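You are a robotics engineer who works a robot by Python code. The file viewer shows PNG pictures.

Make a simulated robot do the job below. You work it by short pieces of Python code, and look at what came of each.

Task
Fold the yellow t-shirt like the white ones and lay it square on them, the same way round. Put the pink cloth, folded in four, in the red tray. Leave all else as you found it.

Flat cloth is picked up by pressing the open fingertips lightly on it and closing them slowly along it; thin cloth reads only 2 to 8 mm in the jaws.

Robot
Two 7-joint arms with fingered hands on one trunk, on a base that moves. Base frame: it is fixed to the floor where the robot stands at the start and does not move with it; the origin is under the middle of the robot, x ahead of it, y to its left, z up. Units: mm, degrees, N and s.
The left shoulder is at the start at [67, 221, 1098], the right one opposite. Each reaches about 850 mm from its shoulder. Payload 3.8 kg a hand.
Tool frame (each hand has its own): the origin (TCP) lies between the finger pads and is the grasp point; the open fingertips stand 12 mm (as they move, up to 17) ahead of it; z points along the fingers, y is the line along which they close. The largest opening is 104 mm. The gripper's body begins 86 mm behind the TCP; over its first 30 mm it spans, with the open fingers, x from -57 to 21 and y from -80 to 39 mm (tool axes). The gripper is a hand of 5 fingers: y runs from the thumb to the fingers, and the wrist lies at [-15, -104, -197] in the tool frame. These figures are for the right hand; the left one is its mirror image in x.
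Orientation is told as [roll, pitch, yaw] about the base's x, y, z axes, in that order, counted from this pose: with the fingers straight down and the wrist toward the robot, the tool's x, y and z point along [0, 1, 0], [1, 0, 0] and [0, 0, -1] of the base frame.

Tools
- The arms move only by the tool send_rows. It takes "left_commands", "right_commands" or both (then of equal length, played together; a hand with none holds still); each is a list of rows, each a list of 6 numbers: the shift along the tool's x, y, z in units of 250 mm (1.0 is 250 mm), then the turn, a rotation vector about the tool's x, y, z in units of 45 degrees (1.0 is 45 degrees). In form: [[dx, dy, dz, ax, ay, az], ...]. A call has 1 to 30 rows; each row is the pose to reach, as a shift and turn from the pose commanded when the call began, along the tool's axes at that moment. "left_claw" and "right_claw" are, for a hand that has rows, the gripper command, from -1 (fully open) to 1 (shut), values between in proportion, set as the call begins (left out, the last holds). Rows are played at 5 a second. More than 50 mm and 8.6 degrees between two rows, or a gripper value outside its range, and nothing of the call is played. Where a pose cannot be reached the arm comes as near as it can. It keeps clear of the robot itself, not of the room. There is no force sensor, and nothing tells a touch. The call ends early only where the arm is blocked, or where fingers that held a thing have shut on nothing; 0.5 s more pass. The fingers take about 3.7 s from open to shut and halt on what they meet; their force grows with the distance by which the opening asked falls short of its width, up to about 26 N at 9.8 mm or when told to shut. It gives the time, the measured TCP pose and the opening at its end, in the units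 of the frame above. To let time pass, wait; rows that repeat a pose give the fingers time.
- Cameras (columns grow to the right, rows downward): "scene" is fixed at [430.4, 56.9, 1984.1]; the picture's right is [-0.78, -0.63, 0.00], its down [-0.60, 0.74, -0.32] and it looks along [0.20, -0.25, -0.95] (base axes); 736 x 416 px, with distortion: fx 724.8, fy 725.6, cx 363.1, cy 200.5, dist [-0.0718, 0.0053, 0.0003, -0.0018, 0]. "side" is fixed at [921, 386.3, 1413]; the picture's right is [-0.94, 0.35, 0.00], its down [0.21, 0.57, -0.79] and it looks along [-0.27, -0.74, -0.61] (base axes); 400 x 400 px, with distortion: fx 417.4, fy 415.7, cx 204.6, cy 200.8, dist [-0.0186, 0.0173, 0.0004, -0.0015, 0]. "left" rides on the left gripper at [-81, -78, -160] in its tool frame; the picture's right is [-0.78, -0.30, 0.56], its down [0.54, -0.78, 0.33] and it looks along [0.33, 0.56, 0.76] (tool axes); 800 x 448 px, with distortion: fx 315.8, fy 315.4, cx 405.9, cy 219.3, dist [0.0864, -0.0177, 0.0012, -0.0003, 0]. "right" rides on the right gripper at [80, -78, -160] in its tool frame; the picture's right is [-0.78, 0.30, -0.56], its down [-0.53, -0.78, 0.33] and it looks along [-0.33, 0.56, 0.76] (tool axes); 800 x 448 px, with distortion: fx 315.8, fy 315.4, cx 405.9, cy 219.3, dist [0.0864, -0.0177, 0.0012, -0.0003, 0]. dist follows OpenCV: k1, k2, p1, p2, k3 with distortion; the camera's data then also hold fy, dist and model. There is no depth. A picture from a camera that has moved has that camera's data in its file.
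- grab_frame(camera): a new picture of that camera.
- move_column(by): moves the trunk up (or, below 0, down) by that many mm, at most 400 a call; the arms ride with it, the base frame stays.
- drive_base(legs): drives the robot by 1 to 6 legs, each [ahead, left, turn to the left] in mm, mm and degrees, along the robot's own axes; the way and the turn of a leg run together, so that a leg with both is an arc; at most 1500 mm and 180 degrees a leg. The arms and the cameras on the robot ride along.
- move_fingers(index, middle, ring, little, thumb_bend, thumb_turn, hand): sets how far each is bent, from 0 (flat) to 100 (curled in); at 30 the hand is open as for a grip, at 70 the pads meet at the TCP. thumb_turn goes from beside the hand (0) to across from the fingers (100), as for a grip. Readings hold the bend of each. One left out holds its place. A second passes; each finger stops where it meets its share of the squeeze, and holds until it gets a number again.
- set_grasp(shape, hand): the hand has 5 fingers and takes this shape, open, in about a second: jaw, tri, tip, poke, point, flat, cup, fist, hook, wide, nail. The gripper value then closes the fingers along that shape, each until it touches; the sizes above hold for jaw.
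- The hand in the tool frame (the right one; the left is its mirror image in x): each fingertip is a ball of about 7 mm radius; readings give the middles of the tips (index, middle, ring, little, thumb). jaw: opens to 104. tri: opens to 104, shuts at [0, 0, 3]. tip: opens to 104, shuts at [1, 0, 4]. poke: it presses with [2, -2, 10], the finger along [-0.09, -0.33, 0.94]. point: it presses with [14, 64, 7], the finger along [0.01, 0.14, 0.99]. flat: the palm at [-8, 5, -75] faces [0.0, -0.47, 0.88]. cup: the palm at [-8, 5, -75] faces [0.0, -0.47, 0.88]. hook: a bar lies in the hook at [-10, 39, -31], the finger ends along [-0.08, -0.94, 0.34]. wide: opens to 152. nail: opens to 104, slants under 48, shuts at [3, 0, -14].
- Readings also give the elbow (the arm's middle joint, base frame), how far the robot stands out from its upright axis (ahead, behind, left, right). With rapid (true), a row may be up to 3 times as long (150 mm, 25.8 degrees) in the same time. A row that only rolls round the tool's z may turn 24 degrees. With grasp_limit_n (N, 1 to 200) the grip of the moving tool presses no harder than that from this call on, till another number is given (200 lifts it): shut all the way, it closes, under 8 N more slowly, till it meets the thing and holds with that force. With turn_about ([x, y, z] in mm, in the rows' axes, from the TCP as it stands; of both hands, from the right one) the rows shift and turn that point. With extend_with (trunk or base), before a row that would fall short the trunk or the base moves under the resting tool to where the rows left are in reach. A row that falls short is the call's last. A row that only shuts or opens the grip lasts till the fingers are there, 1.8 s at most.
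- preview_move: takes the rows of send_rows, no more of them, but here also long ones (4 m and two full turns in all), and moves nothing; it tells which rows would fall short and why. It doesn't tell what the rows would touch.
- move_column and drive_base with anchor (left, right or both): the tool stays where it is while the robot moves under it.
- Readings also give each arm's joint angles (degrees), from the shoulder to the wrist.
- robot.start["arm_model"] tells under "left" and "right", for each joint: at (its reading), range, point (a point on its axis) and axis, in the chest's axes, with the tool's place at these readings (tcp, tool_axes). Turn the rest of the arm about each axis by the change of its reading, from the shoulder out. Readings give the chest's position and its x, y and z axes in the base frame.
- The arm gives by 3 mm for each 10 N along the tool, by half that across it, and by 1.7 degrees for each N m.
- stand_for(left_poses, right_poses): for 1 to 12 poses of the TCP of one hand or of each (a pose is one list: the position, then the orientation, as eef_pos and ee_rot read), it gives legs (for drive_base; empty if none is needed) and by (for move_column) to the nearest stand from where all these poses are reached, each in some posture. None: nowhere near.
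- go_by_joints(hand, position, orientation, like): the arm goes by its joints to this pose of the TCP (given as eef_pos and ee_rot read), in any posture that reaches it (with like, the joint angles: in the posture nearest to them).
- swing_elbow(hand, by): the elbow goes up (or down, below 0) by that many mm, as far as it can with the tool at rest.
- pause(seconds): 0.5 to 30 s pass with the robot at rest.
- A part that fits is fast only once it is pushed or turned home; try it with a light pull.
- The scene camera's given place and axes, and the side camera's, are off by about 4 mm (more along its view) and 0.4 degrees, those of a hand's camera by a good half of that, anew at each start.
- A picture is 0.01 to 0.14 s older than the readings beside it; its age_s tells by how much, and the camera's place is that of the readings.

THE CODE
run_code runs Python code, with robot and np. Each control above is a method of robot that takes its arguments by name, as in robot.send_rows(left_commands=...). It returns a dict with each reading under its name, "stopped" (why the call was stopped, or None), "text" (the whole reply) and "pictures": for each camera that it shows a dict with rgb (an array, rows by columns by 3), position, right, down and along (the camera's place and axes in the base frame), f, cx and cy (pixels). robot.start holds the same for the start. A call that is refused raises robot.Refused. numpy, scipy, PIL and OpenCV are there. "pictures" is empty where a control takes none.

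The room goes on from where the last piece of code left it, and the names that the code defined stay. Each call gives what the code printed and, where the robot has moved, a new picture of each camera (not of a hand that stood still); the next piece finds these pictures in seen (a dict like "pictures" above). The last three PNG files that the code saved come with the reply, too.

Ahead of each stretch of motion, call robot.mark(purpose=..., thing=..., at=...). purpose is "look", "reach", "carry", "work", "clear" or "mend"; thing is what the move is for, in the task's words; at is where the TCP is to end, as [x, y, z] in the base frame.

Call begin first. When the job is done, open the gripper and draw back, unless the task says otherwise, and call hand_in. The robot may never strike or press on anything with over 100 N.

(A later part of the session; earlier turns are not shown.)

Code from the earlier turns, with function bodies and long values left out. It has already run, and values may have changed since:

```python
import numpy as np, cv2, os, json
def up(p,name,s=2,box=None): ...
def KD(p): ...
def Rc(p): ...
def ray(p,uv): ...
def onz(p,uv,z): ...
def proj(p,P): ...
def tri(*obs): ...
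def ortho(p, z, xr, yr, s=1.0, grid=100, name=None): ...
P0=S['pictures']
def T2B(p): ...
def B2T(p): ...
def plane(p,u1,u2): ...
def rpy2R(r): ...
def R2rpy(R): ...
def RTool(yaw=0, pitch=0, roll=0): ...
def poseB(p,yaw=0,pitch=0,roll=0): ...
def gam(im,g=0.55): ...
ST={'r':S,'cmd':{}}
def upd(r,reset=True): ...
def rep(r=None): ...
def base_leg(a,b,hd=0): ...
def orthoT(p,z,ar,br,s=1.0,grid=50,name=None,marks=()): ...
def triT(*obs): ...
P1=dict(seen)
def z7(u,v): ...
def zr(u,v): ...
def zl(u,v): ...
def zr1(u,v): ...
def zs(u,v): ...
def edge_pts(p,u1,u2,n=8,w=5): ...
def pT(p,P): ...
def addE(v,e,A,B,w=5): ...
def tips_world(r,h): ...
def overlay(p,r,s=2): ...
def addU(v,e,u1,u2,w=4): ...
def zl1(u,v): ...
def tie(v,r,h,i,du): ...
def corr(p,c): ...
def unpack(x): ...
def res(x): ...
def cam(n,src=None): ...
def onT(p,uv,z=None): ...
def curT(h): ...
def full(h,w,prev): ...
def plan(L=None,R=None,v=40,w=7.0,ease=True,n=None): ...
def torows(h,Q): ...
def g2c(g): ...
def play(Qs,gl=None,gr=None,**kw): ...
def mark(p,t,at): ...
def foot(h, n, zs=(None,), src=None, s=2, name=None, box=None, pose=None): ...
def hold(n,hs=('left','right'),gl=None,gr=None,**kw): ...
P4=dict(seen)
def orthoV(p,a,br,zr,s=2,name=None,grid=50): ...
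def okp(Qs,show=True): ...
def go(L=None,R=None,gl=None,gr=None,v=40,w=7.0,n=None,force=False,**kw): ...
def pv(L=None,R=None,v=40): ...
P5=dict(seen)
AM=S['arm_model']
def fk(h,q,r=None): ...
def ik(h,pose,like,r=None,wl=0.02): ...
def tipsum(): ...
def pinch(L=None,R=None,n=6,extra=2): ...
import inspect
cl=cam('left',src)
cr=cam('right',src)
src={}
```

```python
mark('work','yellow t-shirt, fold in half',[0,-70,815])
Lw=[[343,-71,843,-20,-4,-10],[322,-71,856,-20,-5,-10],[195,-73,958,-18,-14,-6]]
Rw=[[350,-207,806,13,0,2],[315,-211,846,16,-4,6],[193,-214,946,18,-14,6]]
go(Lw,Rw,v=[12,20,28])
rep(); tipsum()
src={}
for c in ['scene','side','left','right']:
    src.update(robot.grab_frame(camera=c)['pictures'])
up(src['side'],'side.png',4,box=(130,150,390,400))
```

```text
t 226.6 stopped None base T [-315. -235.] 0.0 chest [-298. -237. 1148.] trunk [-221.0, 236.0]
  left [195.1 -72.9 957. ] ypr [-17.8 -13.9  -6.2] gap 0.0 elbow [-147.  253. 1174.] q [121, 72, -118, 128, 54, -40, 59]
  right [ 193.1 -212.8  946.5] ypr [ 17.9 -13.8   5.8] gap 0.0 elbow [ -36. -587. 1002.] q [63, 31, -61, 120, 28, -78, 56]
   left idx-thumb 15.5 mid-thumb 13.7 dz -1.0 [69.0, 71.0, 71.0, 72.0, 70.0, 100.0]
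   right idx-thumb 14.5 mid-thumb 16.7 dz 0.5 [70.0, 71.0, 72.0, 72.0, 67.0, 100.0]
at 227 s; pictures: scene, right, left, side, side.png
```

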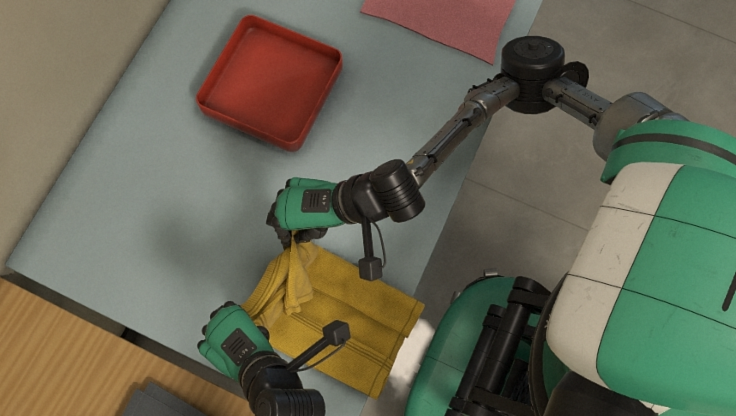

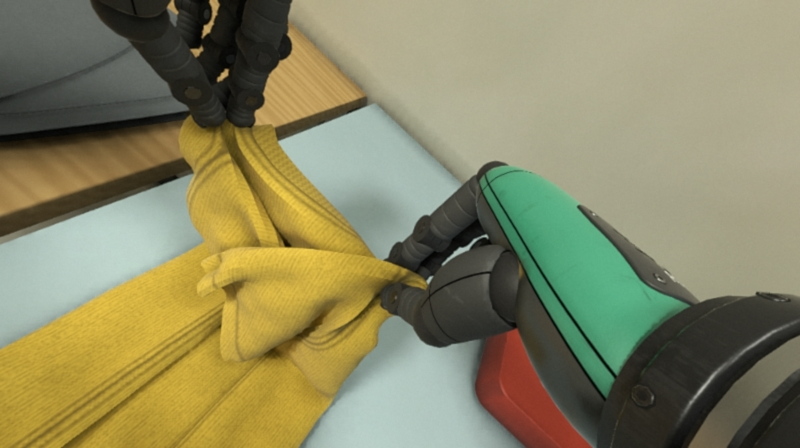

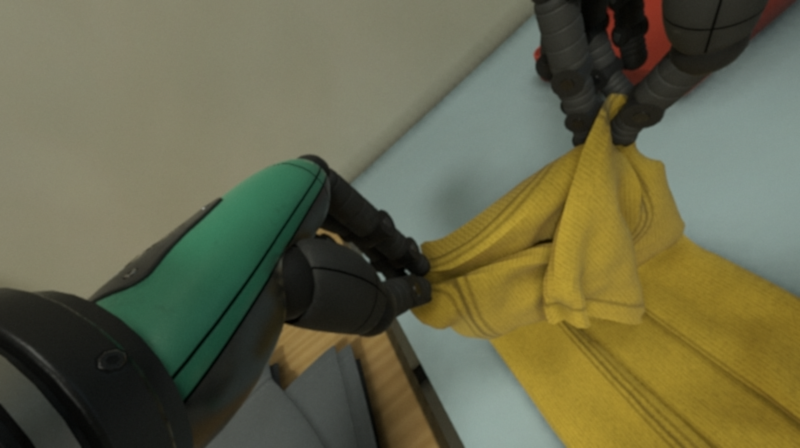

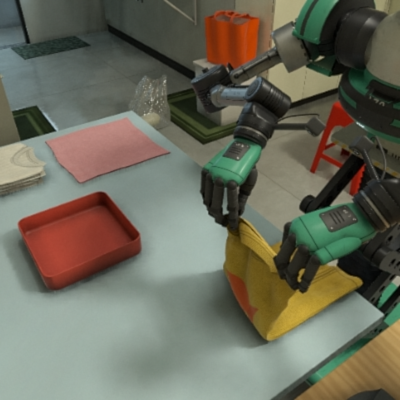

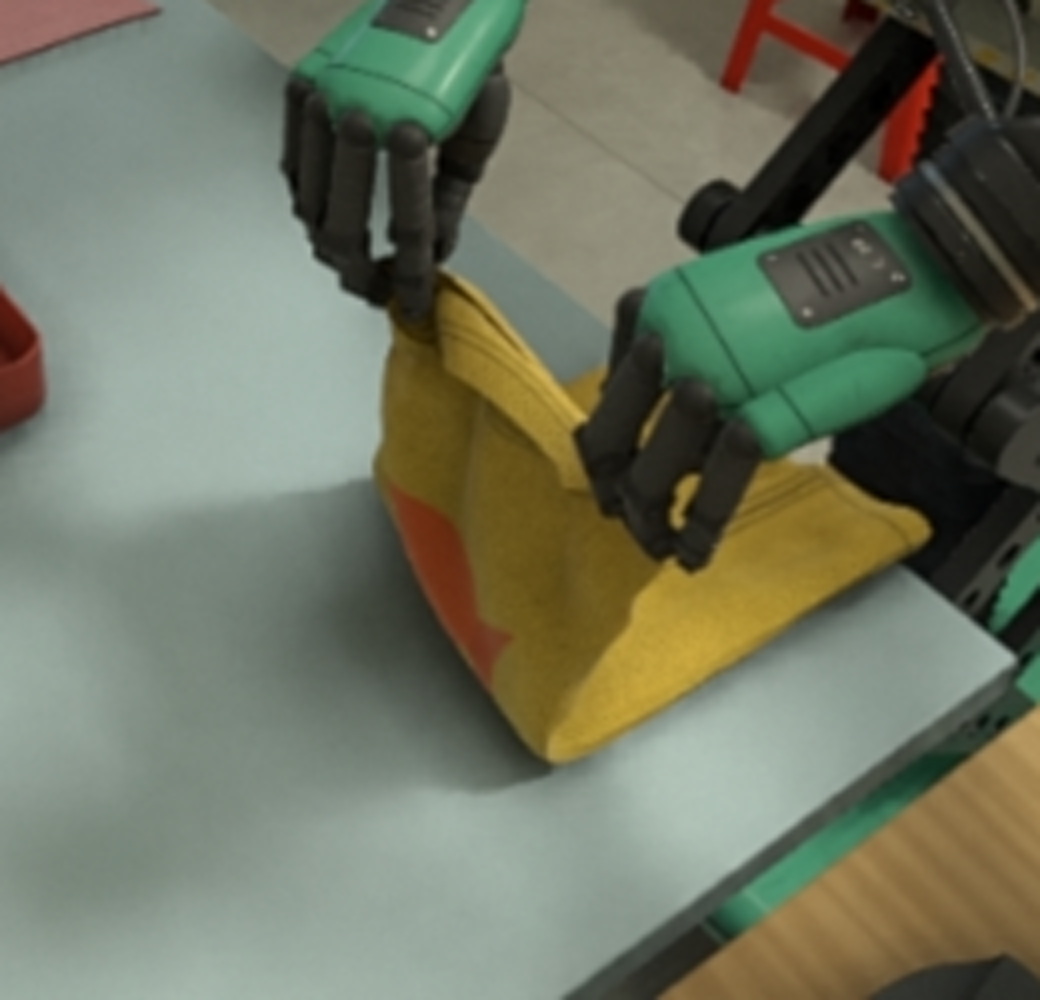

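```python
cs=cam('side',src)
print(onT(cs,(267.5,341),795).round(0),onT(cs,(224,267),795).round(0))
orthoT(cam('scene',src),786,(-60,440),(-400,0),2.0,grid=20,name='o1.png')
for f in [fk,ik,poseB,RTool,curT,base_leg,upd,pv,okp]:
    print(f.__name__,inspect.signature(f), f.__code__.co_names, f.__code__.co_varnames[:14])
print(poseB([195,-73,958,-18,-14,-6]))
print(robot.start['arm_model']['left'].keys())
print([ (j['range']) for j in robot.start['arm_model']['left']['joints']] if 'joints' in robot.start['arm_model']['left'] else robot.start['arm_model']['left'])
```

```text
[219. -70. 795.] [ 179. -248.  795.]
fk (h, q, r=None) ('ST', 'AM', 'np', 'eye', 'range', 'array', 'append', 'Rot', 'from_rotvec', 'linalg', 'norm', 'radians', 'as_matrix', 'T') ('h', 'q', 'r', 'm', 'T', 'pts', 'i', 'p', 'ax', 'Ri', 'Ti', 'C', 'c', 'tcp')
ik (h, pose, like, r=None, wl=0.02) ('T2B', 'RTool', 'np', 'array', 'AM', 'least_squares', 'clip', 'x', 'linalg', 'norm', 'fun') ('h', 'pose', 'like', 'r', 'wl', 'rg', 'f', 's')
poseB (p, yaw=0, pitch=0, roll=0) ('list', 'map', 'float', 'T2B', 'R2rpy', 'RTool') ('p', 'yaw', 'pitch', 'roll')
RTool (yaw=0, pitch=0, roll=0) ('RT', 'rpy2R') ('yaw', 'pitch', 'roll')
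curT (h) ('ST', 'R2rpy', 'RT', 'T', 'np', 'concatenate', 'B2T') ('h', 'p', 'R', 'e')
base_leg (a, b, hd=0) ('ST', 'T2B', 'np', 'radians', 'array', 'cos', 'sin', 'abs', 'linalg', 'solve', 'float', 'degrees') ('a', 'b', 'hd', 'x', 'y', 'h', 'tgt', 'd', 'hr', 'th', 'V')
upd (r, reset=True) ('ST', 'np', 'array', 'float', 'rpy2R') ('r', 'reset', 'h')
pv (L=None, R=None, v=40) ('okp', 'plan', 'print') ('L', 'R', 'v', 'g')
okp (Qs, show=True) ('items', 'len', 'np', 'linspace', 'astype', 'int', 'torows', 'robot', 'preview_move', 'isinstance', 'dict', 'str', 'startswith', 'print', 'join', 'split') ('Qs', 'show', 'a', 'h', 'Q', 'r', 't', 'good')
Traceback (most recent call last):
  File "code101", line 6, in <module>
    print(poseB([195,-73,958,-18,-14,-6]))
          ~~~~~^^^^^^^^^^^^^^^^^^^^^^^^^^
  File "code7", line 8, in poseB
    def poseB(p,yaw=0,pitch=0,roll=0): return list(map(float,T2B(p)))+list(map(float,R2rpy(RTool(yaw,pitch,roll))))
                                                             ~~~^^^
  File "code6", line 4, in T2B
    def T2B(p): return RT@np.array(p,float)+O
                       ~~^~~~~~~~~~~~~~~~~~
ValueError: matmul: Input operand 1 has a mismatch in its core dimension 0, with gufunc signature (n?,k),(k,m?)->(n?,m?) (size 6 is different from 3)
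at 227 s; pictures: o1.png
```

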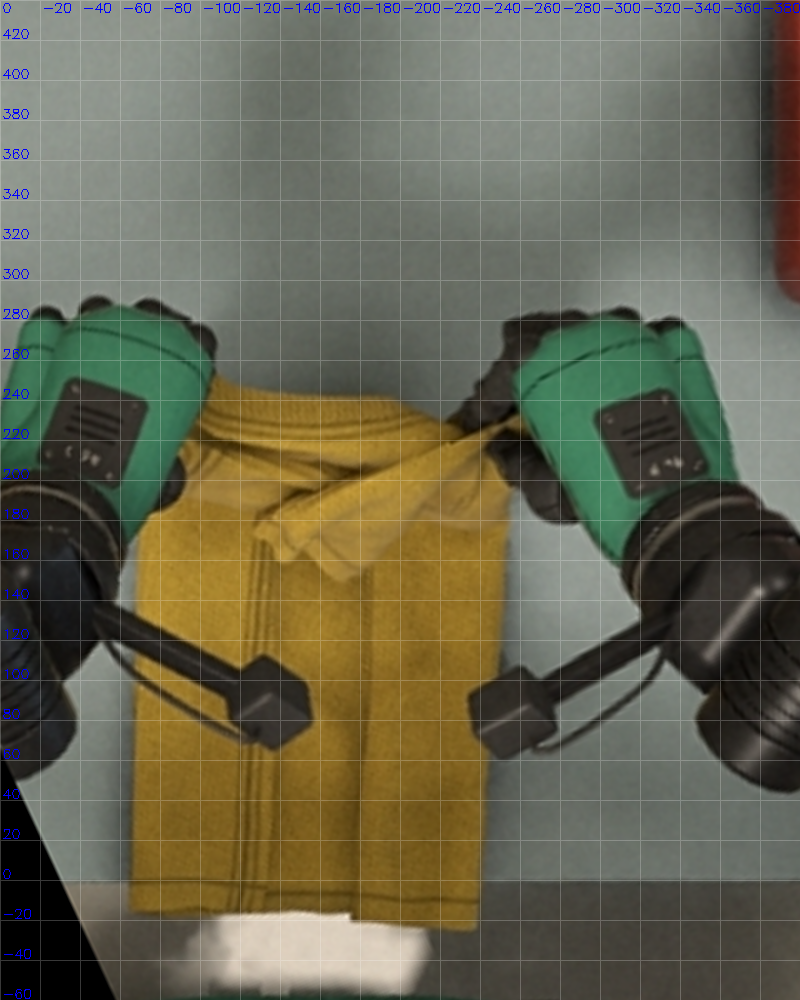

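```python
def pB(w): return poseB(w[:3],*w[3:])
Lp=[[195,-73,958,-18,-14,-6],[-5,-74,815,-18,-40,0],[-45,-85,800,-18,-50,0],[0,-85,800,-18,-50,0]]
Rp=[[193,-214,946,18,-14,6],[10,-220,815,18,-40,0],[-45,-215,800,18,-50,0],[0,-215,800,18,-50,0]]
r=robot.stand_for(left_poses=[pB(w) for w in Lp],right_poses=[pB(w) for w in Rp]); print(r['text'] if isinstance(r,dict) else r)
print([list(np.round(j['range'])) if isinstance(j,dict) else j for j in (AM['left'] if isinstance(AM['left'],list) else AM['left'].get('joints',[]))] , type(AM['left']), list(AM['left'])[:10])
print([k for k in ST.keys()])
```

```text
legs: [[-75.0, 0.0, 0.0]]
by: 0.0
[] <class 'dict'> ['at', 'range', 'point', 'axis', 'slides', 'tcp', 'tool_axes']
['r', 'cmd']
at 227 s; pictures: scene, side
```

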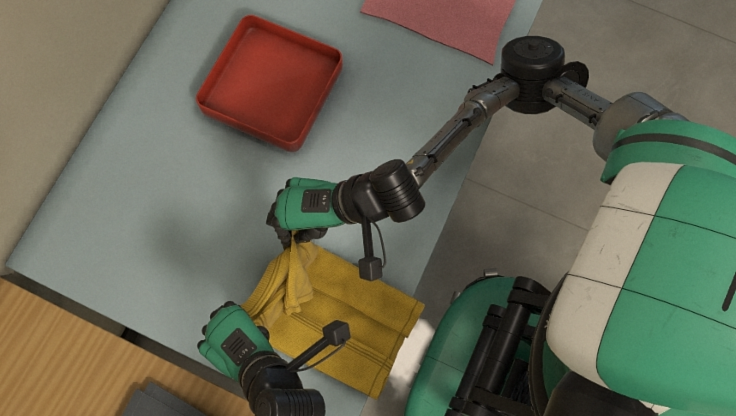

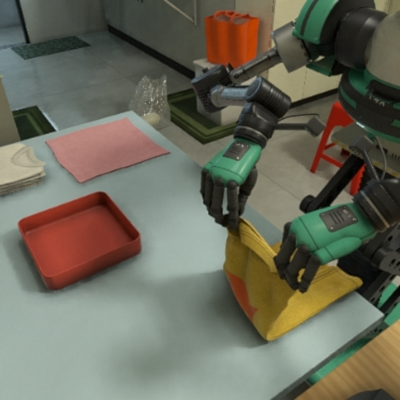

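```python
print(AM['left']['range']); print(AM['right']['range'])
print([k for k in ST['r'].keys()])
ql=[121,72,-118,128,54,-40,59]; qr=[63,31,-61,120,28,-78,56]
for da,db in [(150,0),(200,0),(250,0),(200,-60),(250,-60)]:
    print('shift',da,db)
    for h,P,q in [('left',Lp,ql),('right',Rp,qr)]:
        for w in P:
            w2=list(w); w2[0]+=da; w2[1]+=db
            o=ik(h,w2,q); 
            print('  ',h,w,np.round(o[0]).astype(int),np.round(o[1],1))
```

```text
[[-66.0, 170.0], [-23.0, 147.0], [-147.0, 147.0], [2.0, 144.0], [-164.0, 164.0], [-115.0, 115.0], [-172.0, 172.0]]
[[-66.0, 170.0], [-23.0, 147.0], [-147.0, 147.0], [2.0, 144.0], [-164.0, 164.0], [-115.0, 115.0], [-172.0, 172.0]]
['stopped', 'text', 'time', 'left_eef_pos', 'left_ee_rot', 'left_finger_gap', 'left_shape', 'left_bend', 'left_fingertips', 'left_joint angles', 'left_elbow', 'right_eef_pos', 'right_ee_rot', 'right_finger_gap', 'right_shape', 'right_bend', 'right_fingertips', 'right_joint angles', 'right_elbow', "left joints allow a turn about the tool's z of", "right joints allow a turn about the tool's z of", 'trunk travel left (down, up)', 'robot x, y, heading', 'stands out', 'chest position', 'chest axes', 'pictures']
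shift 150 0
   left [195, -73, 958, -18, -14, -6] [ 113   49 -113   92   75  -30   38] 0.0
   left [-5, -74, 815, -18, -40, 0] [  87   69 -130  129  -49  -55  123] 0.0
   left [-45, -85, 800, -18, -50, 0] [  84   61 -142  126  -64  -75  131] 0.0
   left [0, -85, 800, -18, -50, 0] [  85   58 -137  121  -60  -70  134] 0.0
   right [193, -214, 946, 18, -14, 6] [ 72  20 -59  84  36 -62  39] 0.0
   right [10, -220, 815, 18, -40, 0] [ 43  38 -81 119 -37 -61  86] 0.0
   right [-45, -215, 800, 18, -50, 0] [ 46  37 -99 118 -58 -72 102] 0.0
   right [0, -215, 800, 18, -50, 0] [ 47  36 -94 113 -55 -66 103] 0.0
shift 200 0
   left [195, -73, 958, -18, -14, -6] [ 106   42 -105   76   85  -31   24] 0.0
   left [-5, -74, 815, -18, -40, 0] [  86   65 -123  121  -45  -49  123] 0.0
   left [-45, -85, 800, -18, -50, 0] [  85   58 -137  120  -60  -70  134] 0.0
   left [0, -85, 800, -18, -50, 0] [  86   55 -133  113  -57  -65  137] 0.0
   right [193, -214, 946, 18, -14, 6] [ 76  13 -58  68  40 -56  31] 0.0
   right [10, -220, 815, 18, -40, 0] [ 44  35 -76 111 -33 -54  84] 0.0
   right [-45, -215, 800, 18, -50, 0] [ 47  36 -93 112 -55 -65 103] 0.0
   right [0, -215, 800, 18, -50, 0] [ 48  34 -89 106 -53 -59 104] 0.0
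shift 250 0
   left [195, -73, 958, -18, -14, -6] [ 99  32 -95  56  92 -35   8] 0.1
   left [-5, -74, 815, -18, -40, 0] [  84   61 -117  112  -42  -44  124] 0.1
   left [-45, -85, 800, -18, -50, 0] [  86   55 -133  113  -57  -64  137] 0.0
   left [0, -85, 800, -18, -50, 0] [  86   51 -129  105  -55  -59  140] 0.0
   right [193, -214, 946, 18, -14, 6] [ 81   3 -55  45  44 -49  19] 0.0
   right [10, -220, 815, 18, -40, 0] [ 45  31 -71 102 -30 -47  81] 0.0
   right [-45, -215, 800, 18, -50, 0] [ 49  34 -89 105 -52 -58 104] 0.0
   right [0, -215, 800, 18, -50, 0] [ 50  31 -85  97 -51 -52 105] 0.0
shift 200 -60
   left [195, -73, 958, -18, -14, -6] [ 108   35 -108   76   78  -31   36] 0.0
   left [-5, -74, 815, -18, -40, 0] [  83   55 -120  121  -37  -57  117] 0.0
   left [-45, -85, 800, -18, -50, 0] [  81   48 -131  119  -53  -75  127] 0.0
   left [0, -85, 800, -18, -50, 0] [  82   46 -128  113  -50  -69  130] 0.0
   right [193, -214, 946, 18, -14, 6] [ 73  21 -55  73  44 -56  27] 0.0
   right [10, -220, 815, 18, -40, 0] [ 38  45 -69 116 -34 -47  85] 0.0
   right [-45, -215, 800, 18, -50, 0] [ 45  47 -91 117 -59 -60 108] 0.0
   right [0, -215, 800, 18, -50, 0] [ 46  45 -86 110 -56 -54 108] 0.0
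shift 250 -60
   left [195, -73, 958, -18, -14, -6] [100  26 -98  56  87 -34  18] 0.1
   left [-5, -74, 815, -18, -40, 0] [  82   52 -115  112  -34  -51  118] 0.0
   left [-45, -85, 800, -18, -50, 0] [  82   46 -128  112  -50  -68  130] 0.0
   left [0, -85, 800, -18, -50, 0] [  83   43 -125  104  -48  -63  133] 0.0
   right [193, -214, 946, 18, -14, 6] [ 79  12 -53  53  48 -51  15] 0.0
   right [10, -220, 815, 18, -40, 0] [ 39  39 -63 106 -29 -40  80] 0.0
   right [-45, -215, 800, 18, -50, 0] [ 46  44 -86 110 -56 -54 108] 0.0
   right [0, -215, 800, 18, -50, 0] [ 48  41 -82 102 -54 -48 109] 0.0
at 227 s; pictures: none, as the robot has not moved
```

```python
r=robot.drive_base(legs=[[-210,0,0]],anchor='both'); upd(r)
print(r['stopped']); rep(); tipsum()
```

```text
None
t 231.7 stopped None base T [-523. -235.] 0.0 chest [-509. -237. 1148.] trunk [-221.0, 236.0]
  left [195. -74. 958.] ypr [-17.9 -14.1  -6. ] gap 0.0 elbow [-227.  146. 1180.] q [110, 39, -112, 73, 92, -28, 22]
  right [ 193.4 -214.2  946.2] ypr [ 17.8 -14.2   5.9] gap 0.0 elbow [-193. -493. 1051.] q [77, 12, -58, 64, 41, -54, 30]
   left idx-thumb 15.5 mid-thumb 13.7 dz 0.0 [69.0, 71.0, 71.0, 72.0, 70.0, 100.0]
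   right idx-thumb 14.5 mid-thumb 16.7 dz 0.0 [70.0, 71.0, 72.0, 72.0, 67.0, 100.0]
at 232 s; pictures: scene, side
```

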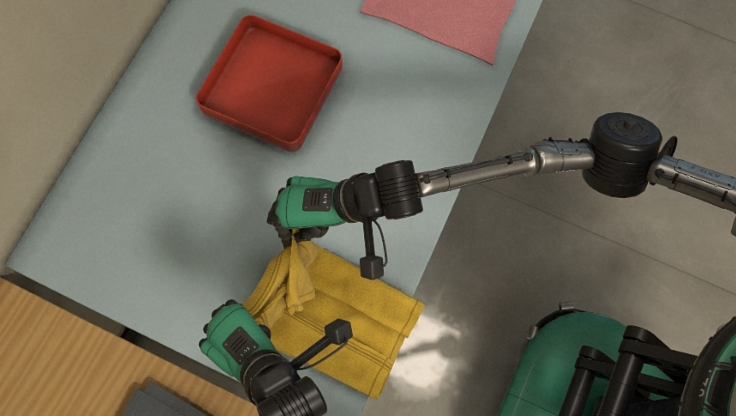

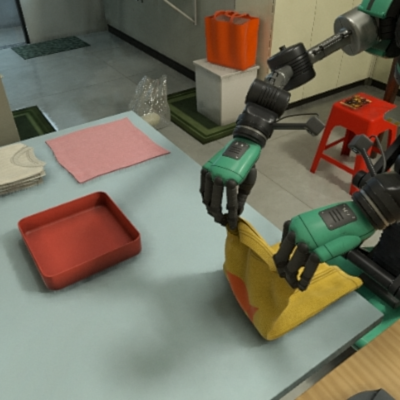

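```python
Lw=[[122,-74,925,-18,-23,-4],[62,-74,874,-18,-32,-2],[24,-74,836,-18,-38,0]]
Rw=[[120,-217,916,18,-23,4],[60,-219,868,18,-32,2],[22,-220,833,18,-38,0]]
go(Lw,Rw,v=22)
rep(); tipsum()
src={}
for c in ['scene','side','left','right']:
    src.update(robot.grab_frame(camera=c)['pictures'])
up(src['side'],'side.png',5,box=(200,160,400,360))
orthoT(cam('scene',src),795,(-80,260),(-320,0),3.0,grid=20,name='o1.png')
```

```text
t 234.8 stopped None base T [-523. -235.] 0.0 chest [-508. -237. 1148.] trunk [-221.0, 236.0]
  left [ 24.1 -74.5 836.2] ypr [-17.8 -37.8   0.1] gap 0.0 elbow [-346.  240. 1066.] q [68, 66, -95, 118, -32, -38, 107]
  right [  21.8 -219.7  833.3] ypr [ 18.1 -37.9  -0.2] gap 0.0 elbow [-326. -585.  920.] q [38, 31, -64, 110, -25, -50, 70]
   left idx-thumb 8.1 mid-thumb 11.6 dz 0.2 [70.0, 72.0, 71.0, 71.0, 73.0, 100.0]
   right idx-thumb 16.7 mid-thumb 17.0 dz 0.3 [69.0, 71.0, 72.0, 72.0, 69.0, 100.0]
at 235 s; pictures: scene, right, left, side, side.png, o1.png
```

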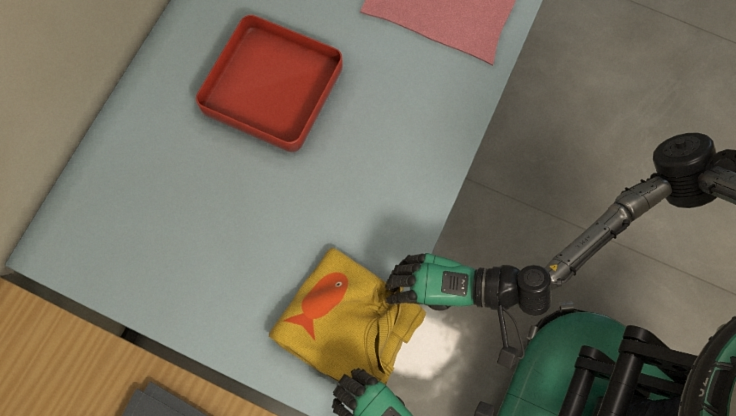

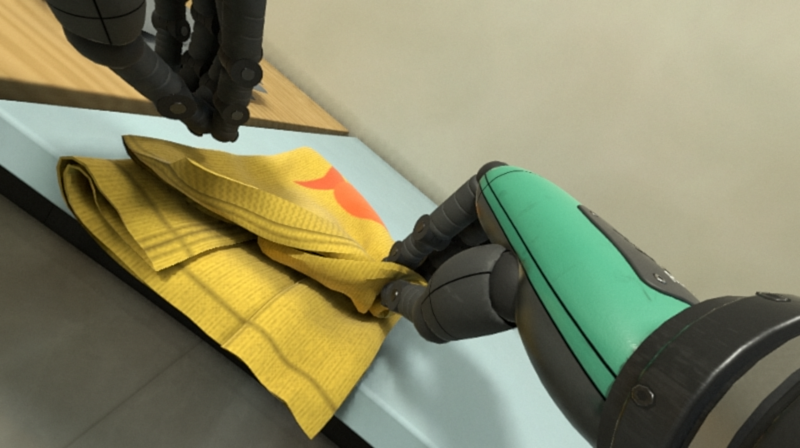

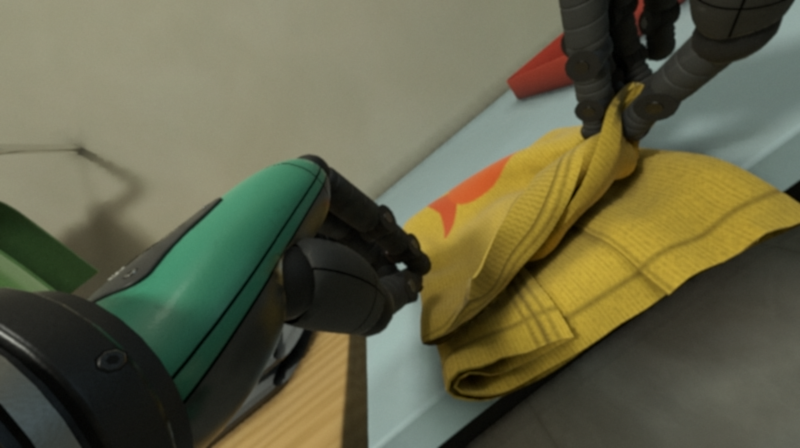

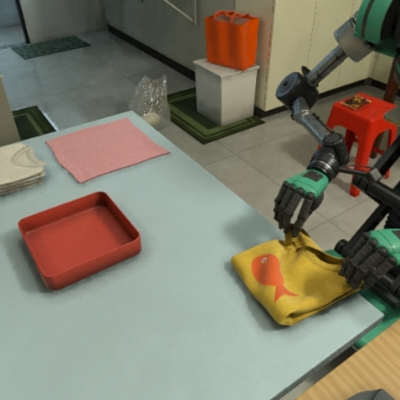

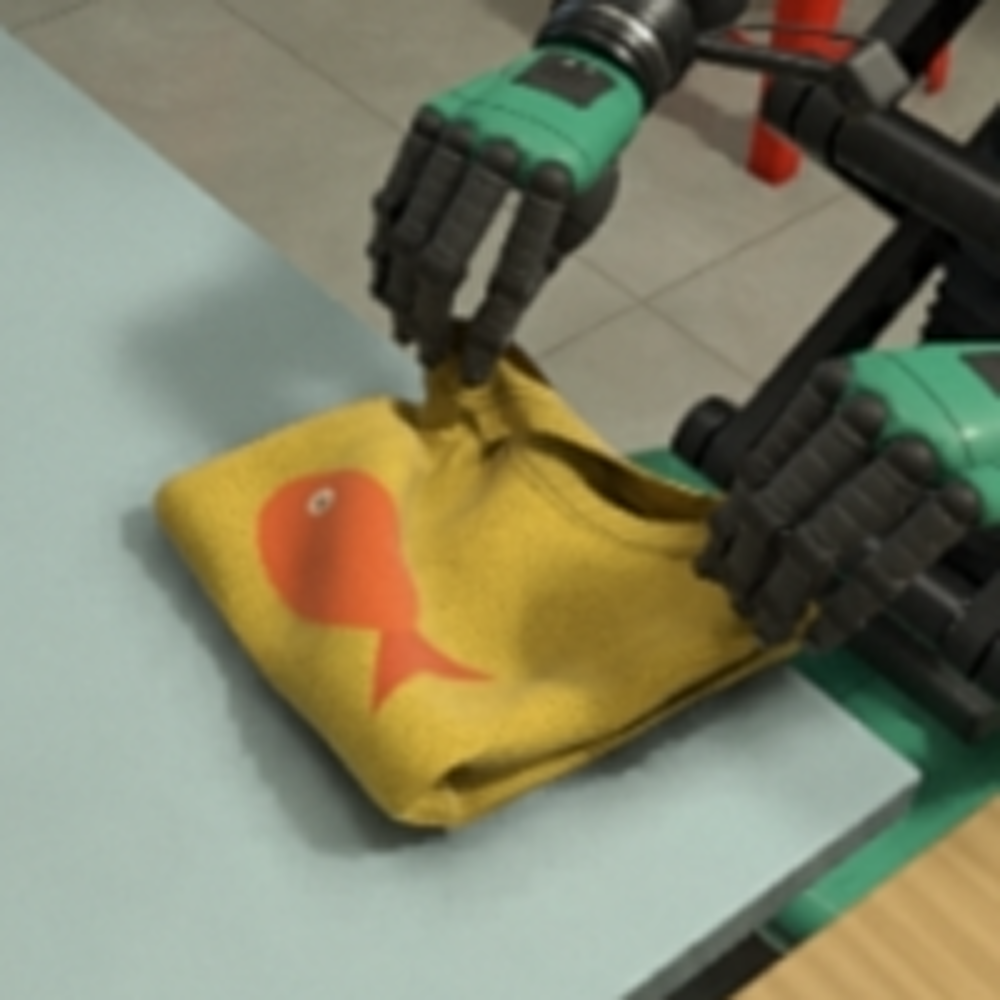

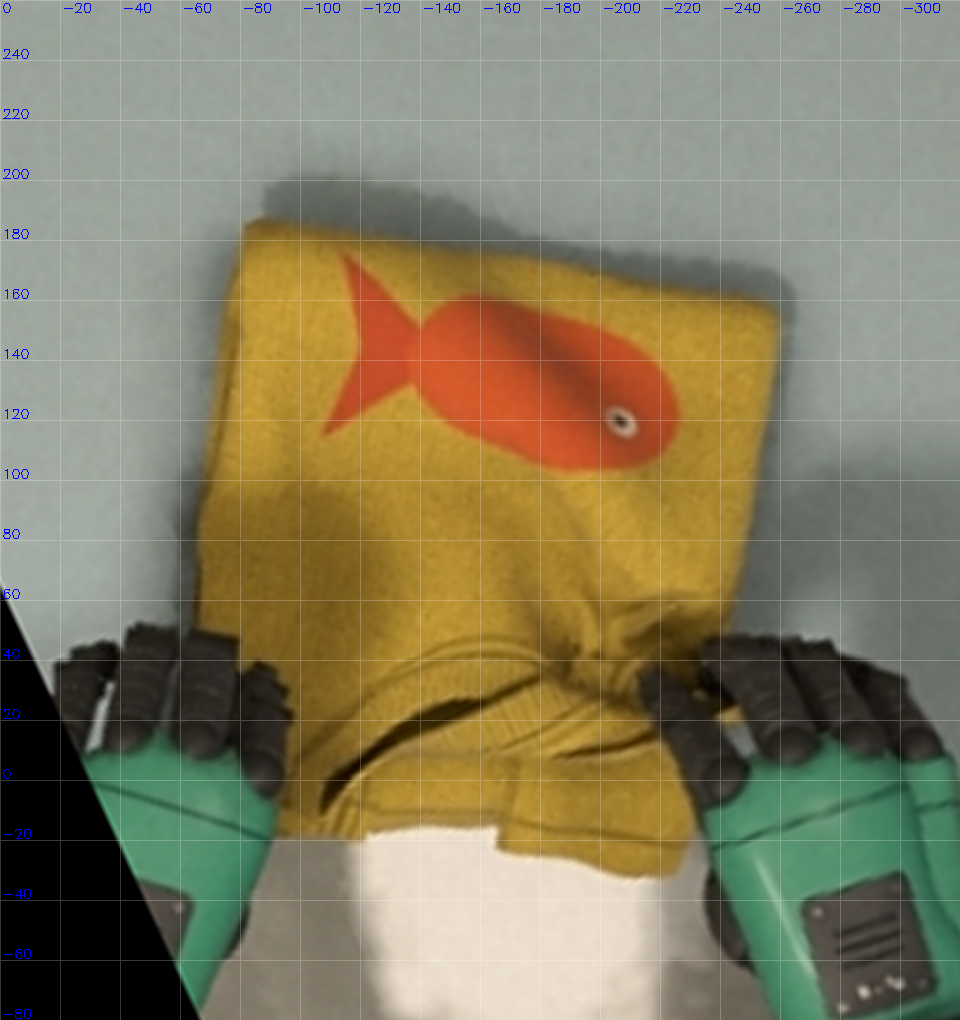

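```python
go(L=[[-20,-70,838,-21,-42,0],[-62,-62,818,-24,-48,0]],R=[[8,-214,821,15,-40,0],[-4,-209,813,12,-42,0]],gl=50,v=[14,14])
rep(); tipsum()
src={}
for c in ['scene','side','left','right']:
    src.update(robot.grab_frame(camera=c)['pictures'])
up(src['side'],'side.png',5,box=(200,160,400,360))
orthoT(cam('scene',src),795,(-80,260),(-320,0),3.0,grid=20,name='o1.png')
up(src['left'],'left.png',3,box=(380,0,800,380))
```

```text
t 237.2 stopped None base T [-523. -235.] 0.0 chest [-509. -237. 1148.] trunk [-221.0, 236.0]
  left [-62.  -62.4 817.5] ypr [-24.1 -47.9   0.2] gap 49.8 elbow [-401.  260. 1068.] q [52, 76, -96, 123, -73, -44, 133]
  right [  -3.7 -208.7  813. ] ypr [ 11.9 -41.9   0.2] gap 0.0 elbow [-354. -561.  893.] q [31, 26, -65, 108, -43, -56, 77]
   left idx-thumb 65.7 mid-thumb 66.1 dz -0.5 [51.0, 51.0, 51.0, 51.0, 51.0, 100.0]
   right idx-thumb 15.4 mid-thumb 17.0 dz 0.0 [69.0, 71.0, 72.0, 72.0, 69.0, 100.0]
at 237 s; pictures: scene, right, left, side, side.png, o1.png, left.png
```

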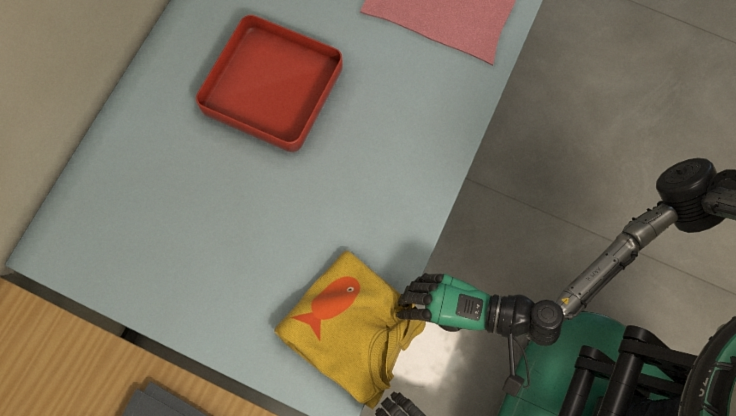

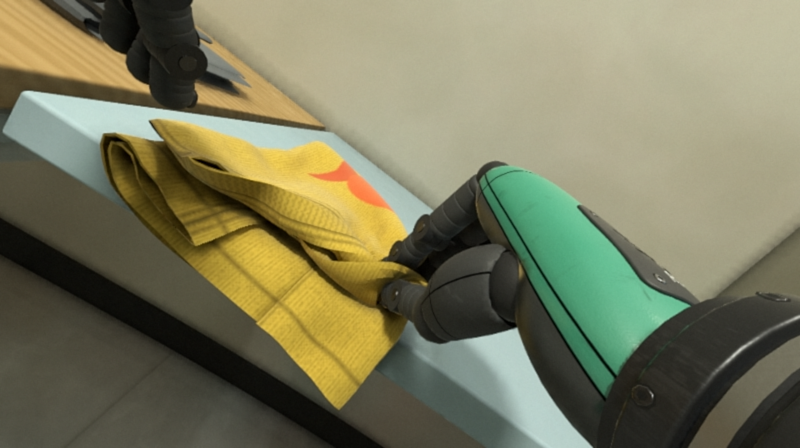

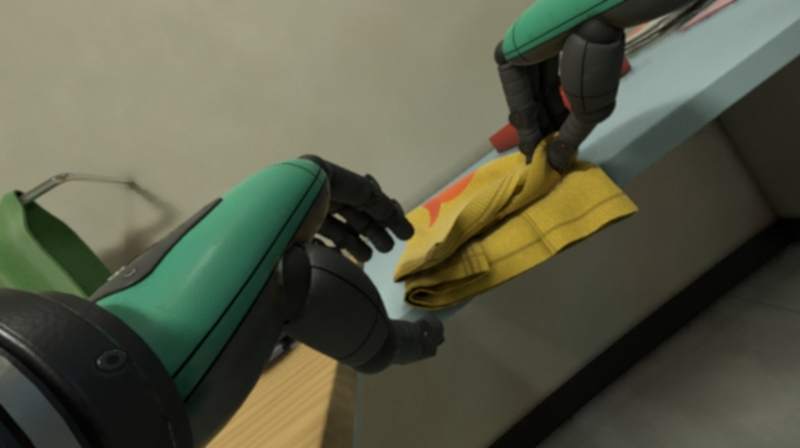

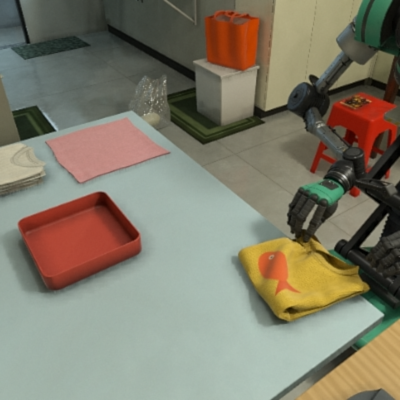

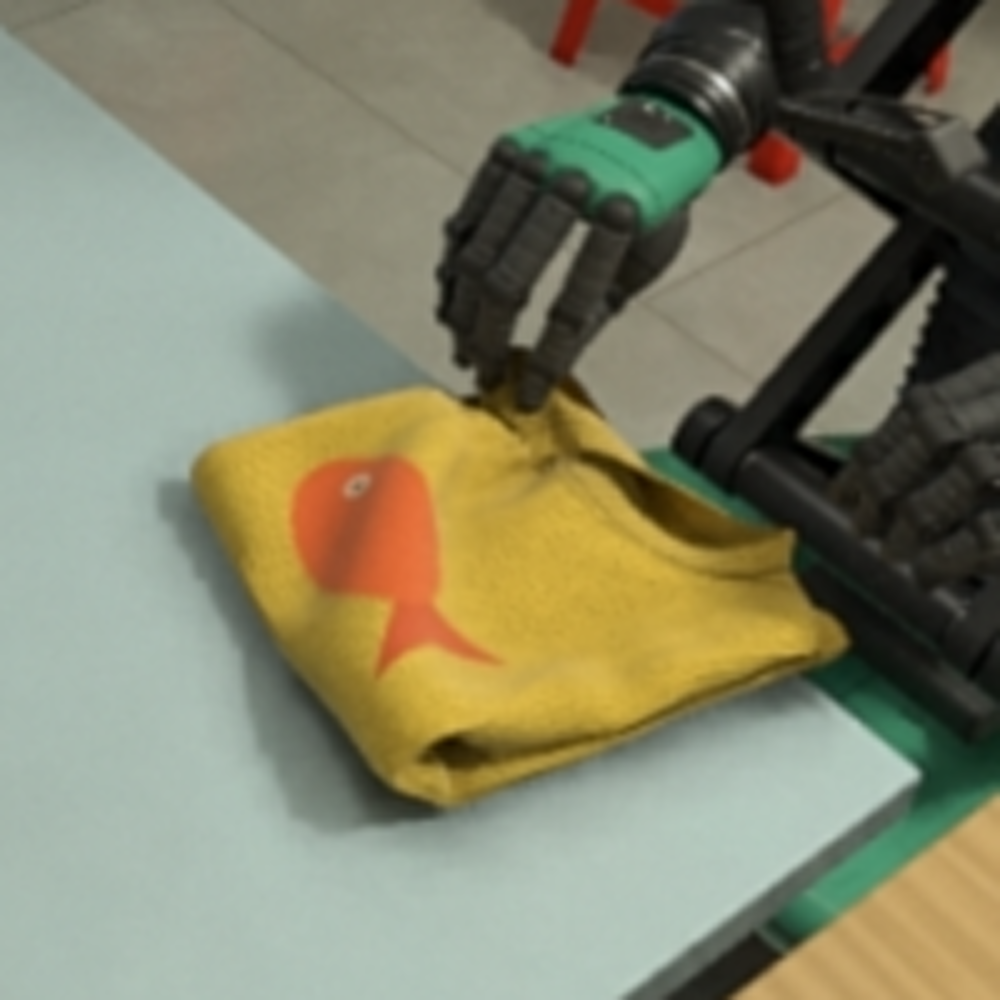

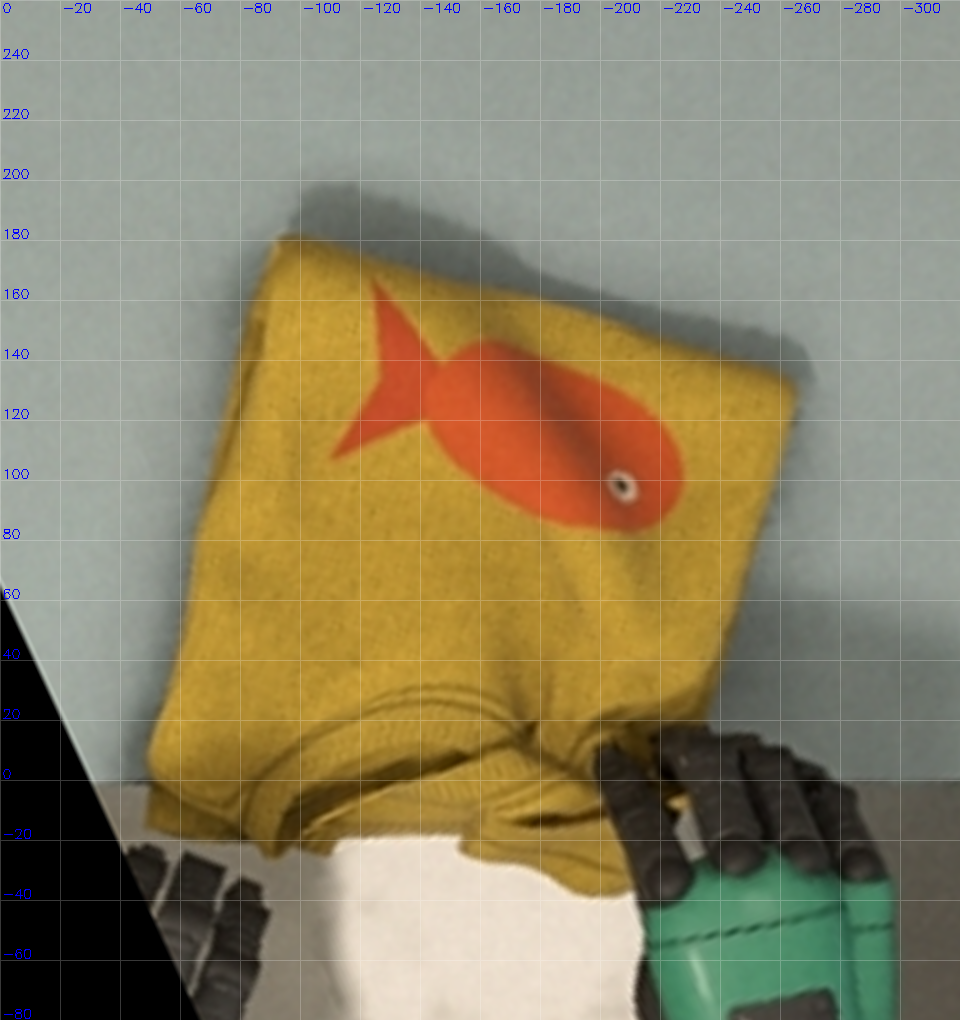

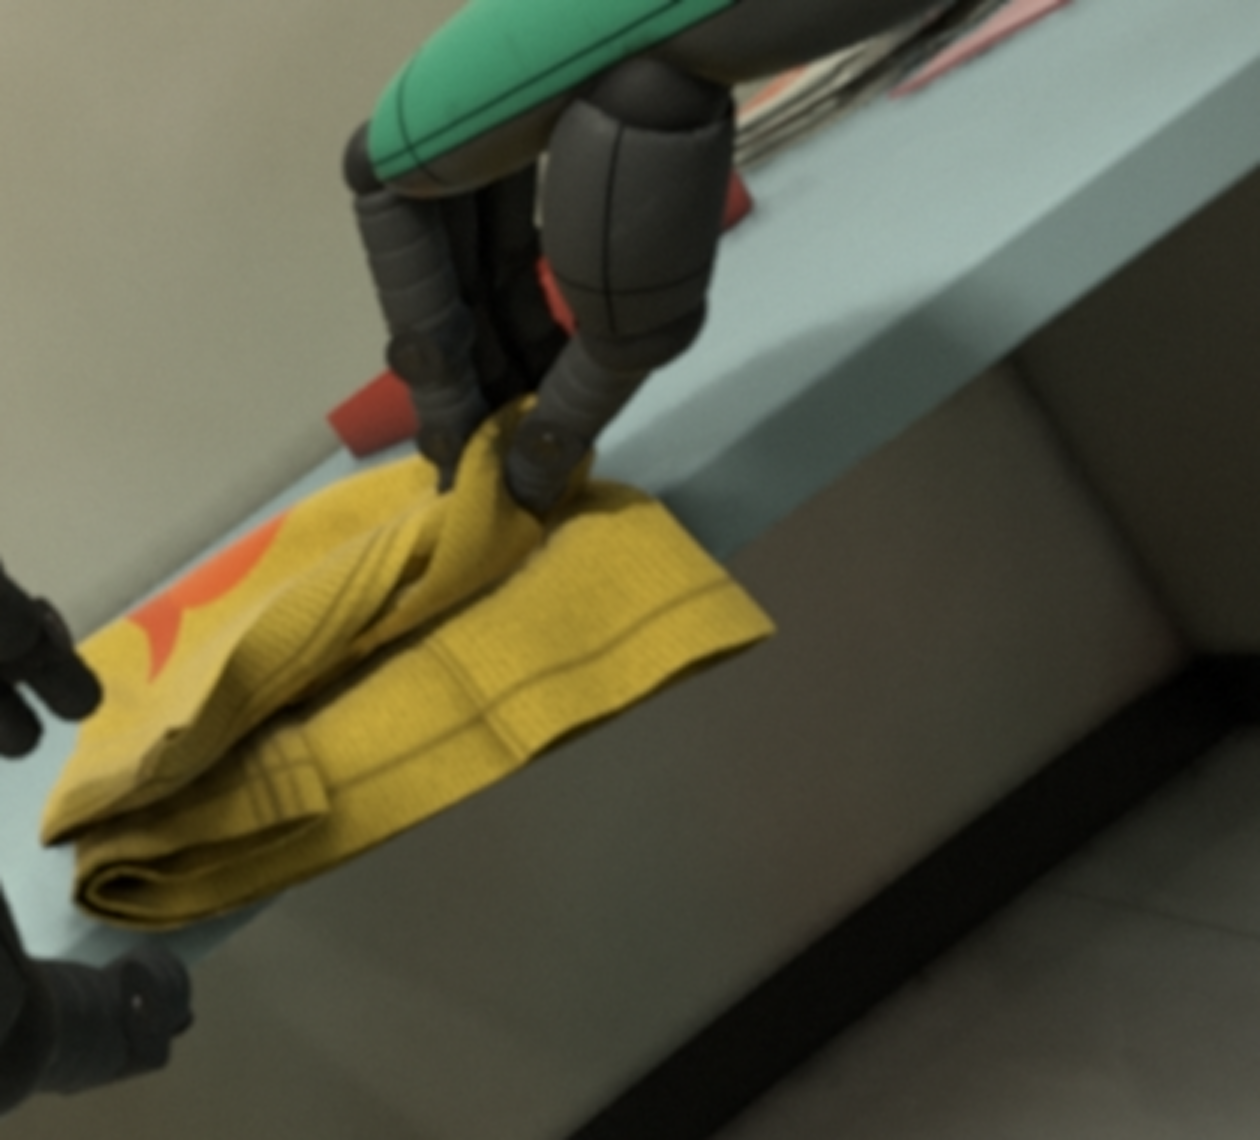

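```python
import os,glob
G=globals()
def iscam(v): return isinstance(v,dict) and 'rgb' in v
out=[]
for k,v in list(G.items()):
    if k.startswith('_'): continue
    if iscam(v): out.append((k,v))
    elif isinstance(v,dict):
        for k2,v2 in v.items():
            if iscam(v2): out.append((k+'.'+str(k2),v2))
for k,v in out:
    try:
        p=B2T(v['position']); d=np.array(T2B([475,-855,812]))-np.array(v['position'])
        x=d@np.array(v['right'])/(d@np.array(v['along'])); y=d@np.array(v['down'])/(d@np.array(v['along']))
        print(k,p.round(0),v['rgb'].shape,round(np.linalg.norm(d)),round(v['f']*x+v['cx']),round(v['f']*y+v['cy']), (d@np.array(v['along']))>0)
    except Exception as e: print(k,e)
print(glob.glob('*.png'))
```

```text
seen.scene [ -20.    3. 1984.] (416, 736, 3) 1535 319 -87 True
seen.right [-181. -164.  880.] (448, 800, 3) 955 625 350 True
seen.left [-251.  -68.  866.] (448, 800, 3) 1073 637 36 True
seen.side [ 535.  204. 1413.] (400, 400, 3) 1219 -5 169 True
P0.scene [ -20.    3. 1984.] (416, 736, 3) 1535 319 -87 True
P0.right [-133. -314. 1153.] (448, 800, 3) 882 536 121 True
P0.left [   3.  -70. 1090.] (448, 800, 3) 958 813 -450 True
P0.side [ 535.  204. 1413.] (400, 400, 3) 1219 -5 169 True
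sc [ -20.    3. 1984.] (416, 736, 3) 1535 319 -87 True
sd [ 535.  204. 1413.] (400, 400, 3) 1219 -5 169 True
rr [-133. -314. 1153.] (448, 800, 3) 882 536 121 True
ll [   3.  -70. 1090.] (448, 800, 3) 958 813 -450 True
P1.scene [ -20.    3. 1984.] (416, 736, 3) 1535 319 -87 True
P1.right [  88. -516. 1152.] (448, 800, 3) 617 510 215 True
P1.left [ 160. -246. 1090.] (448, 800, 3) 740 1317 -607 True
P1.side [ 535.  204. 1413.] (400, 400, 3) 1219 -5 169 True
r1 [  88. -516. 1152.] (448, 800, 3) 617 510 215 True
l1 [ 160. -246. 1090.] (448, 800, 3) 740 1317 -607 True
views.sc [ -20.    3. 1984.] (416, 736, 3) 1535 319 -87 True
views.sd [ 535.  204. 1413.] (400, 400, 3) 1219 -5 169 True
views.r0 [-133. -314. 1153.] (448, 800, 3) 882 536 121 True
views.l0 [   3.  -70. 1090.] (448, 800, 3) 958 813 -450 True
views.r1 [  88. -516. 1152.] (448, 800, 3) 617 510 215 True
views.l1 [ 160. -246. 1090.] (448, 800, 3) 740 1317 -607 True
V.sc [ -19.    3. 1979.] (416, 736, 3) 1530 316 -89 True
V.sd [ 537.  207. 1415.] (400, 400, 3) 1223 -5 167 True
V.l0 [   6.  -69. 1087.] (448, 800, 3) 955 825 -465 True
V.l1 [ 163. -245. 1086.] (448, 800, 3) 738 1355 -635 True
V.r0 [-131. -313. 1154.] (448, 800, 3) 882 532 122 True
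V.r1 [  89. -515. 1154.] (448, 800, 3) 618 507 216 True
P2.scene [ -20.    3. 1984.] (416, 736, 3) 1535 319 -87 True
P2.right [  74. -312. 1033.] (448, 800, 3) 710 649 279 True
P2.left [  19. -219. 1032.] (448, 800, 3) 813 518 -235 True
P2.side [ 535.  204. 1413.] (400, 400, 3) 1219 -5 169 True
P3.scene [ -20.    3. 1984.] (416, 736, 3) 1535 319 -87 True
P3.right [  70. -336. 1140.] (448, 800, 3) 736 582 282 True
P3.left [  52. -197. 1140.] (448, 800, 3) 848 740 -275 True
P3.side [ 535.  204. 1413.] (400, 400, 3) 1219 -5 169 True
P4.scene [ -20.    3. 1984.] (416, 736, 3) 1535 319 -87 True
P4.right [  35. -325. 1390.] (448, 800, 3) 899 493 290 True
P4.left [  22. -192. 1390.] (448, 800, 3) 989 691 -73 True
P4.side [ 535.  204. 1413.] (400, 400, 3) 1219 -5 169 True
P5.scene [ -20.    3. 1984.] (416, 736, 3) 1535 319 -87 True
P5.right [ 109. -434. 1179.] (448, 800, 3) 668 539 302 True
P5.left [ 232.  -17. 1159.] (448, 800, 3) 939 1171 -533 True
P5.side [ 535.  204. 1413.] (400, 400, 3) 1219 -5 169 True
pr.right [ 225. -405.  957.] (448, 800, 3) 535 1374 -3701 False
pl.left [ -33. -208.  984.] (448, 800, 3) 840 173 134 True
P6.scene [ -20.    3. 1984.] (416, 736, 3) 1535 319 -87 True
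P6.right [ 264. -221. 1348.] (448, 800, 3) 857 487 574 True
P6.left [ 264. -114. 1347.] (448, 800, 3) 938 3129 -104 True
P6.side [ 535.  204. 1413.] (400, 400, 3) 1219 -5 169 True
P7.scene [ -20.    3. 1984.] (416, 736, 3) 1535 319 -87 True
P7.right [ 198. -197. 1175.] (448, 800, 3) 801 578 454 True
P7.left [ 189.  -91. 1173.] (448, 800, 3) 892 3016 -876 True
P7.side [ 535.  204. 1413.] (400, 400, 3) 1219 -5 169 True
P8.scene [ -20.    3. 1984.] (416, 736, 3) 1535 319 -87 True
P8.right [  14. -283. 1060.] (448, 800, 3) 776 663 335 True
P8.left [ -31.  -71. 1061.] (448, 800, 3) 966 681 -397 True
P8.side [ 535.  204. 1413.] (400, 400, 3) 1219 -5 169 True
P9.scene [ -20.    3. 1984.] (416, 736, 3) 1535 319 -87 True
P9.right [-103. -366. 1039.] (448, 800, 3) 790 818 1007 True
P9.left [-123.    6. 1040.] (448, 800, 3) 1073 284 -27 True
P9.side [ 535.  204. 1413.] (400, 400, 3) 1219 -5 169 True
P10.scene [ -20.    3. 1984.] (416, 736, 3) 1535 319 -87 True
P10.right [ 139. -289. 1089.] (448, 800, 3) 714 678 668 True
P10.left [ 222.  -11. 1068.] (448, 800, 3) 918 788 -440 True
P10.side [ 535.  204. 1413.] (400, 400, 3) 1219 -5 169 True
P11.scene [ -20.    3. 1984.] (416, 736, 3) 1535 319 -87 True
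P11.right [ -21. -254.  940.] (448, 800, 3) 790 117 -602 False
P11.left [ 279. -169. 1012.] (448, 800, 3) 741 651 -512 True
P11.side [ 535.  204. 1413.] (400, 400, 3) 1219 -5 169 True
ps.scene [ -20.    3. 1984.] (416, 736, 3) 1535 319 -87 True
P12.scene [ -20.    3. 1984.] (416, 736, 3) 1535 319 -87 True
P12.right [ -23. -293. 1049.] (448, 800, 3) 787 903 2232 True
P12.left [ 137.   16. 1109.] (448, 800, 3) 981 520 -204 True
P12.side [ 535.  204. 1413.] (400, 400, 3) 1219 -5 169 True
cs [ 537.  207. 1415.] (400, 400, 3) 1223 -5 167 True
cr [ 245. -177. 1010.] (448, 800, 3) 743 852 502 True
cl [ 256. -113. 1004.] (448, 800, 3) 797 1352 -609 True
cd [ 537.  207. 1415.] (400, 400, 3) 1223 -5 167 True
P13.scene [ -20.    3. 1984.] (416, 736, 3) 1535 319 -87 True
P13.right [  88. -387. 1089.] (448, 800, 3) 667 653 666 True
P13.left [ 138.   17. 1108.] (448, 800, 3) 981 520 -206 True
P13.side [ 535.  204. 1413.] (400, 400, 3) 1219 -5 169 True
src.scene [ -20.    3. 1984.] (416, 736, 3) 1535 319 -87 True
src.side [ 535.  204. 1413.] (400, 400, 3) 1219 -5 169 True
src.left [-251.  -68.  866.] (448, 800, 3) 1073 637 36 True
src.right [-181. -164.  880.] (448, 800, 3) 955 625 350 True
c0 [ 179. -165. 1002.] (448, 800, 3) 774 336 10797 True
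c1 [ 186. -170. 1016.] (448, 800, 3) 771 709 1981 True
G.sc [ -20.    3. 1984.] (416, 736, 3) 1535 319 -87 True
G.sd [ 535.  204. 1413.] (400, 400, 3) 1219 -5 169 True
G.rr [-133. -314. 1153.] (448, 800, 3) 882 536 121 True
G.ll [   3.  -70. 1090.] (448, 800, 3) 958 813 -450 True
G.r1 [  88. -516. 1152.] (448, 800, 3) 617 510 215 True
G.l1 [ 160. -246. 1090.] (448, 800, 3) 740 1317 -607 True
G.cs [ 537.  207. 1415.] (400, 400, 3) 1223 -5 167 True
G.cr [ 245. -177. 1010.] (448, 800, 3) 743 852 502 True
G.cl [ 256. -113. 1004.] (448, 800, 3) 797 1352 -609 True
G.cd [ 537.  207. 1415.] (400, 400, 3) 1223 -5 167 True
G.c0 [ 179. -165. 1002.] (448, 800, 3) 774 336 10797 True
G.c1 [ 186. -170. 1016.] (448, 800, 3) 771 709 1981 True
['s0.png', 'r1.png', 'a.png', 'c.png', 's1.png', 'o1.png', 'fl.png', 'fr.png', 'left.png', 'o2.png', 'r0.png', 'side.png', 'b.png', 'right.png']
at 237 s; pictures: none, as the robot has not moved
```

```python
del G
from PIL import Image
ims=[]
for i,P in enumerate([P1,P5,P4,P0]):
    orthoT(cam('right',P),812,(300,640),(-1020,-700),2.0,grid=20,name='t.png')
    ims.append(np.array(Image.open('t.png').convert('RGB')))
Image.fromarray(np.vstack([np.hstack(ims[:2]),np.hstack(ims[2:])])).save('o2.png')
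up(P1['right'],'right.png',6,box=(420,140,610,290))
```

```text
at 237 s; pictures: t.png, o2.png, right.png
```

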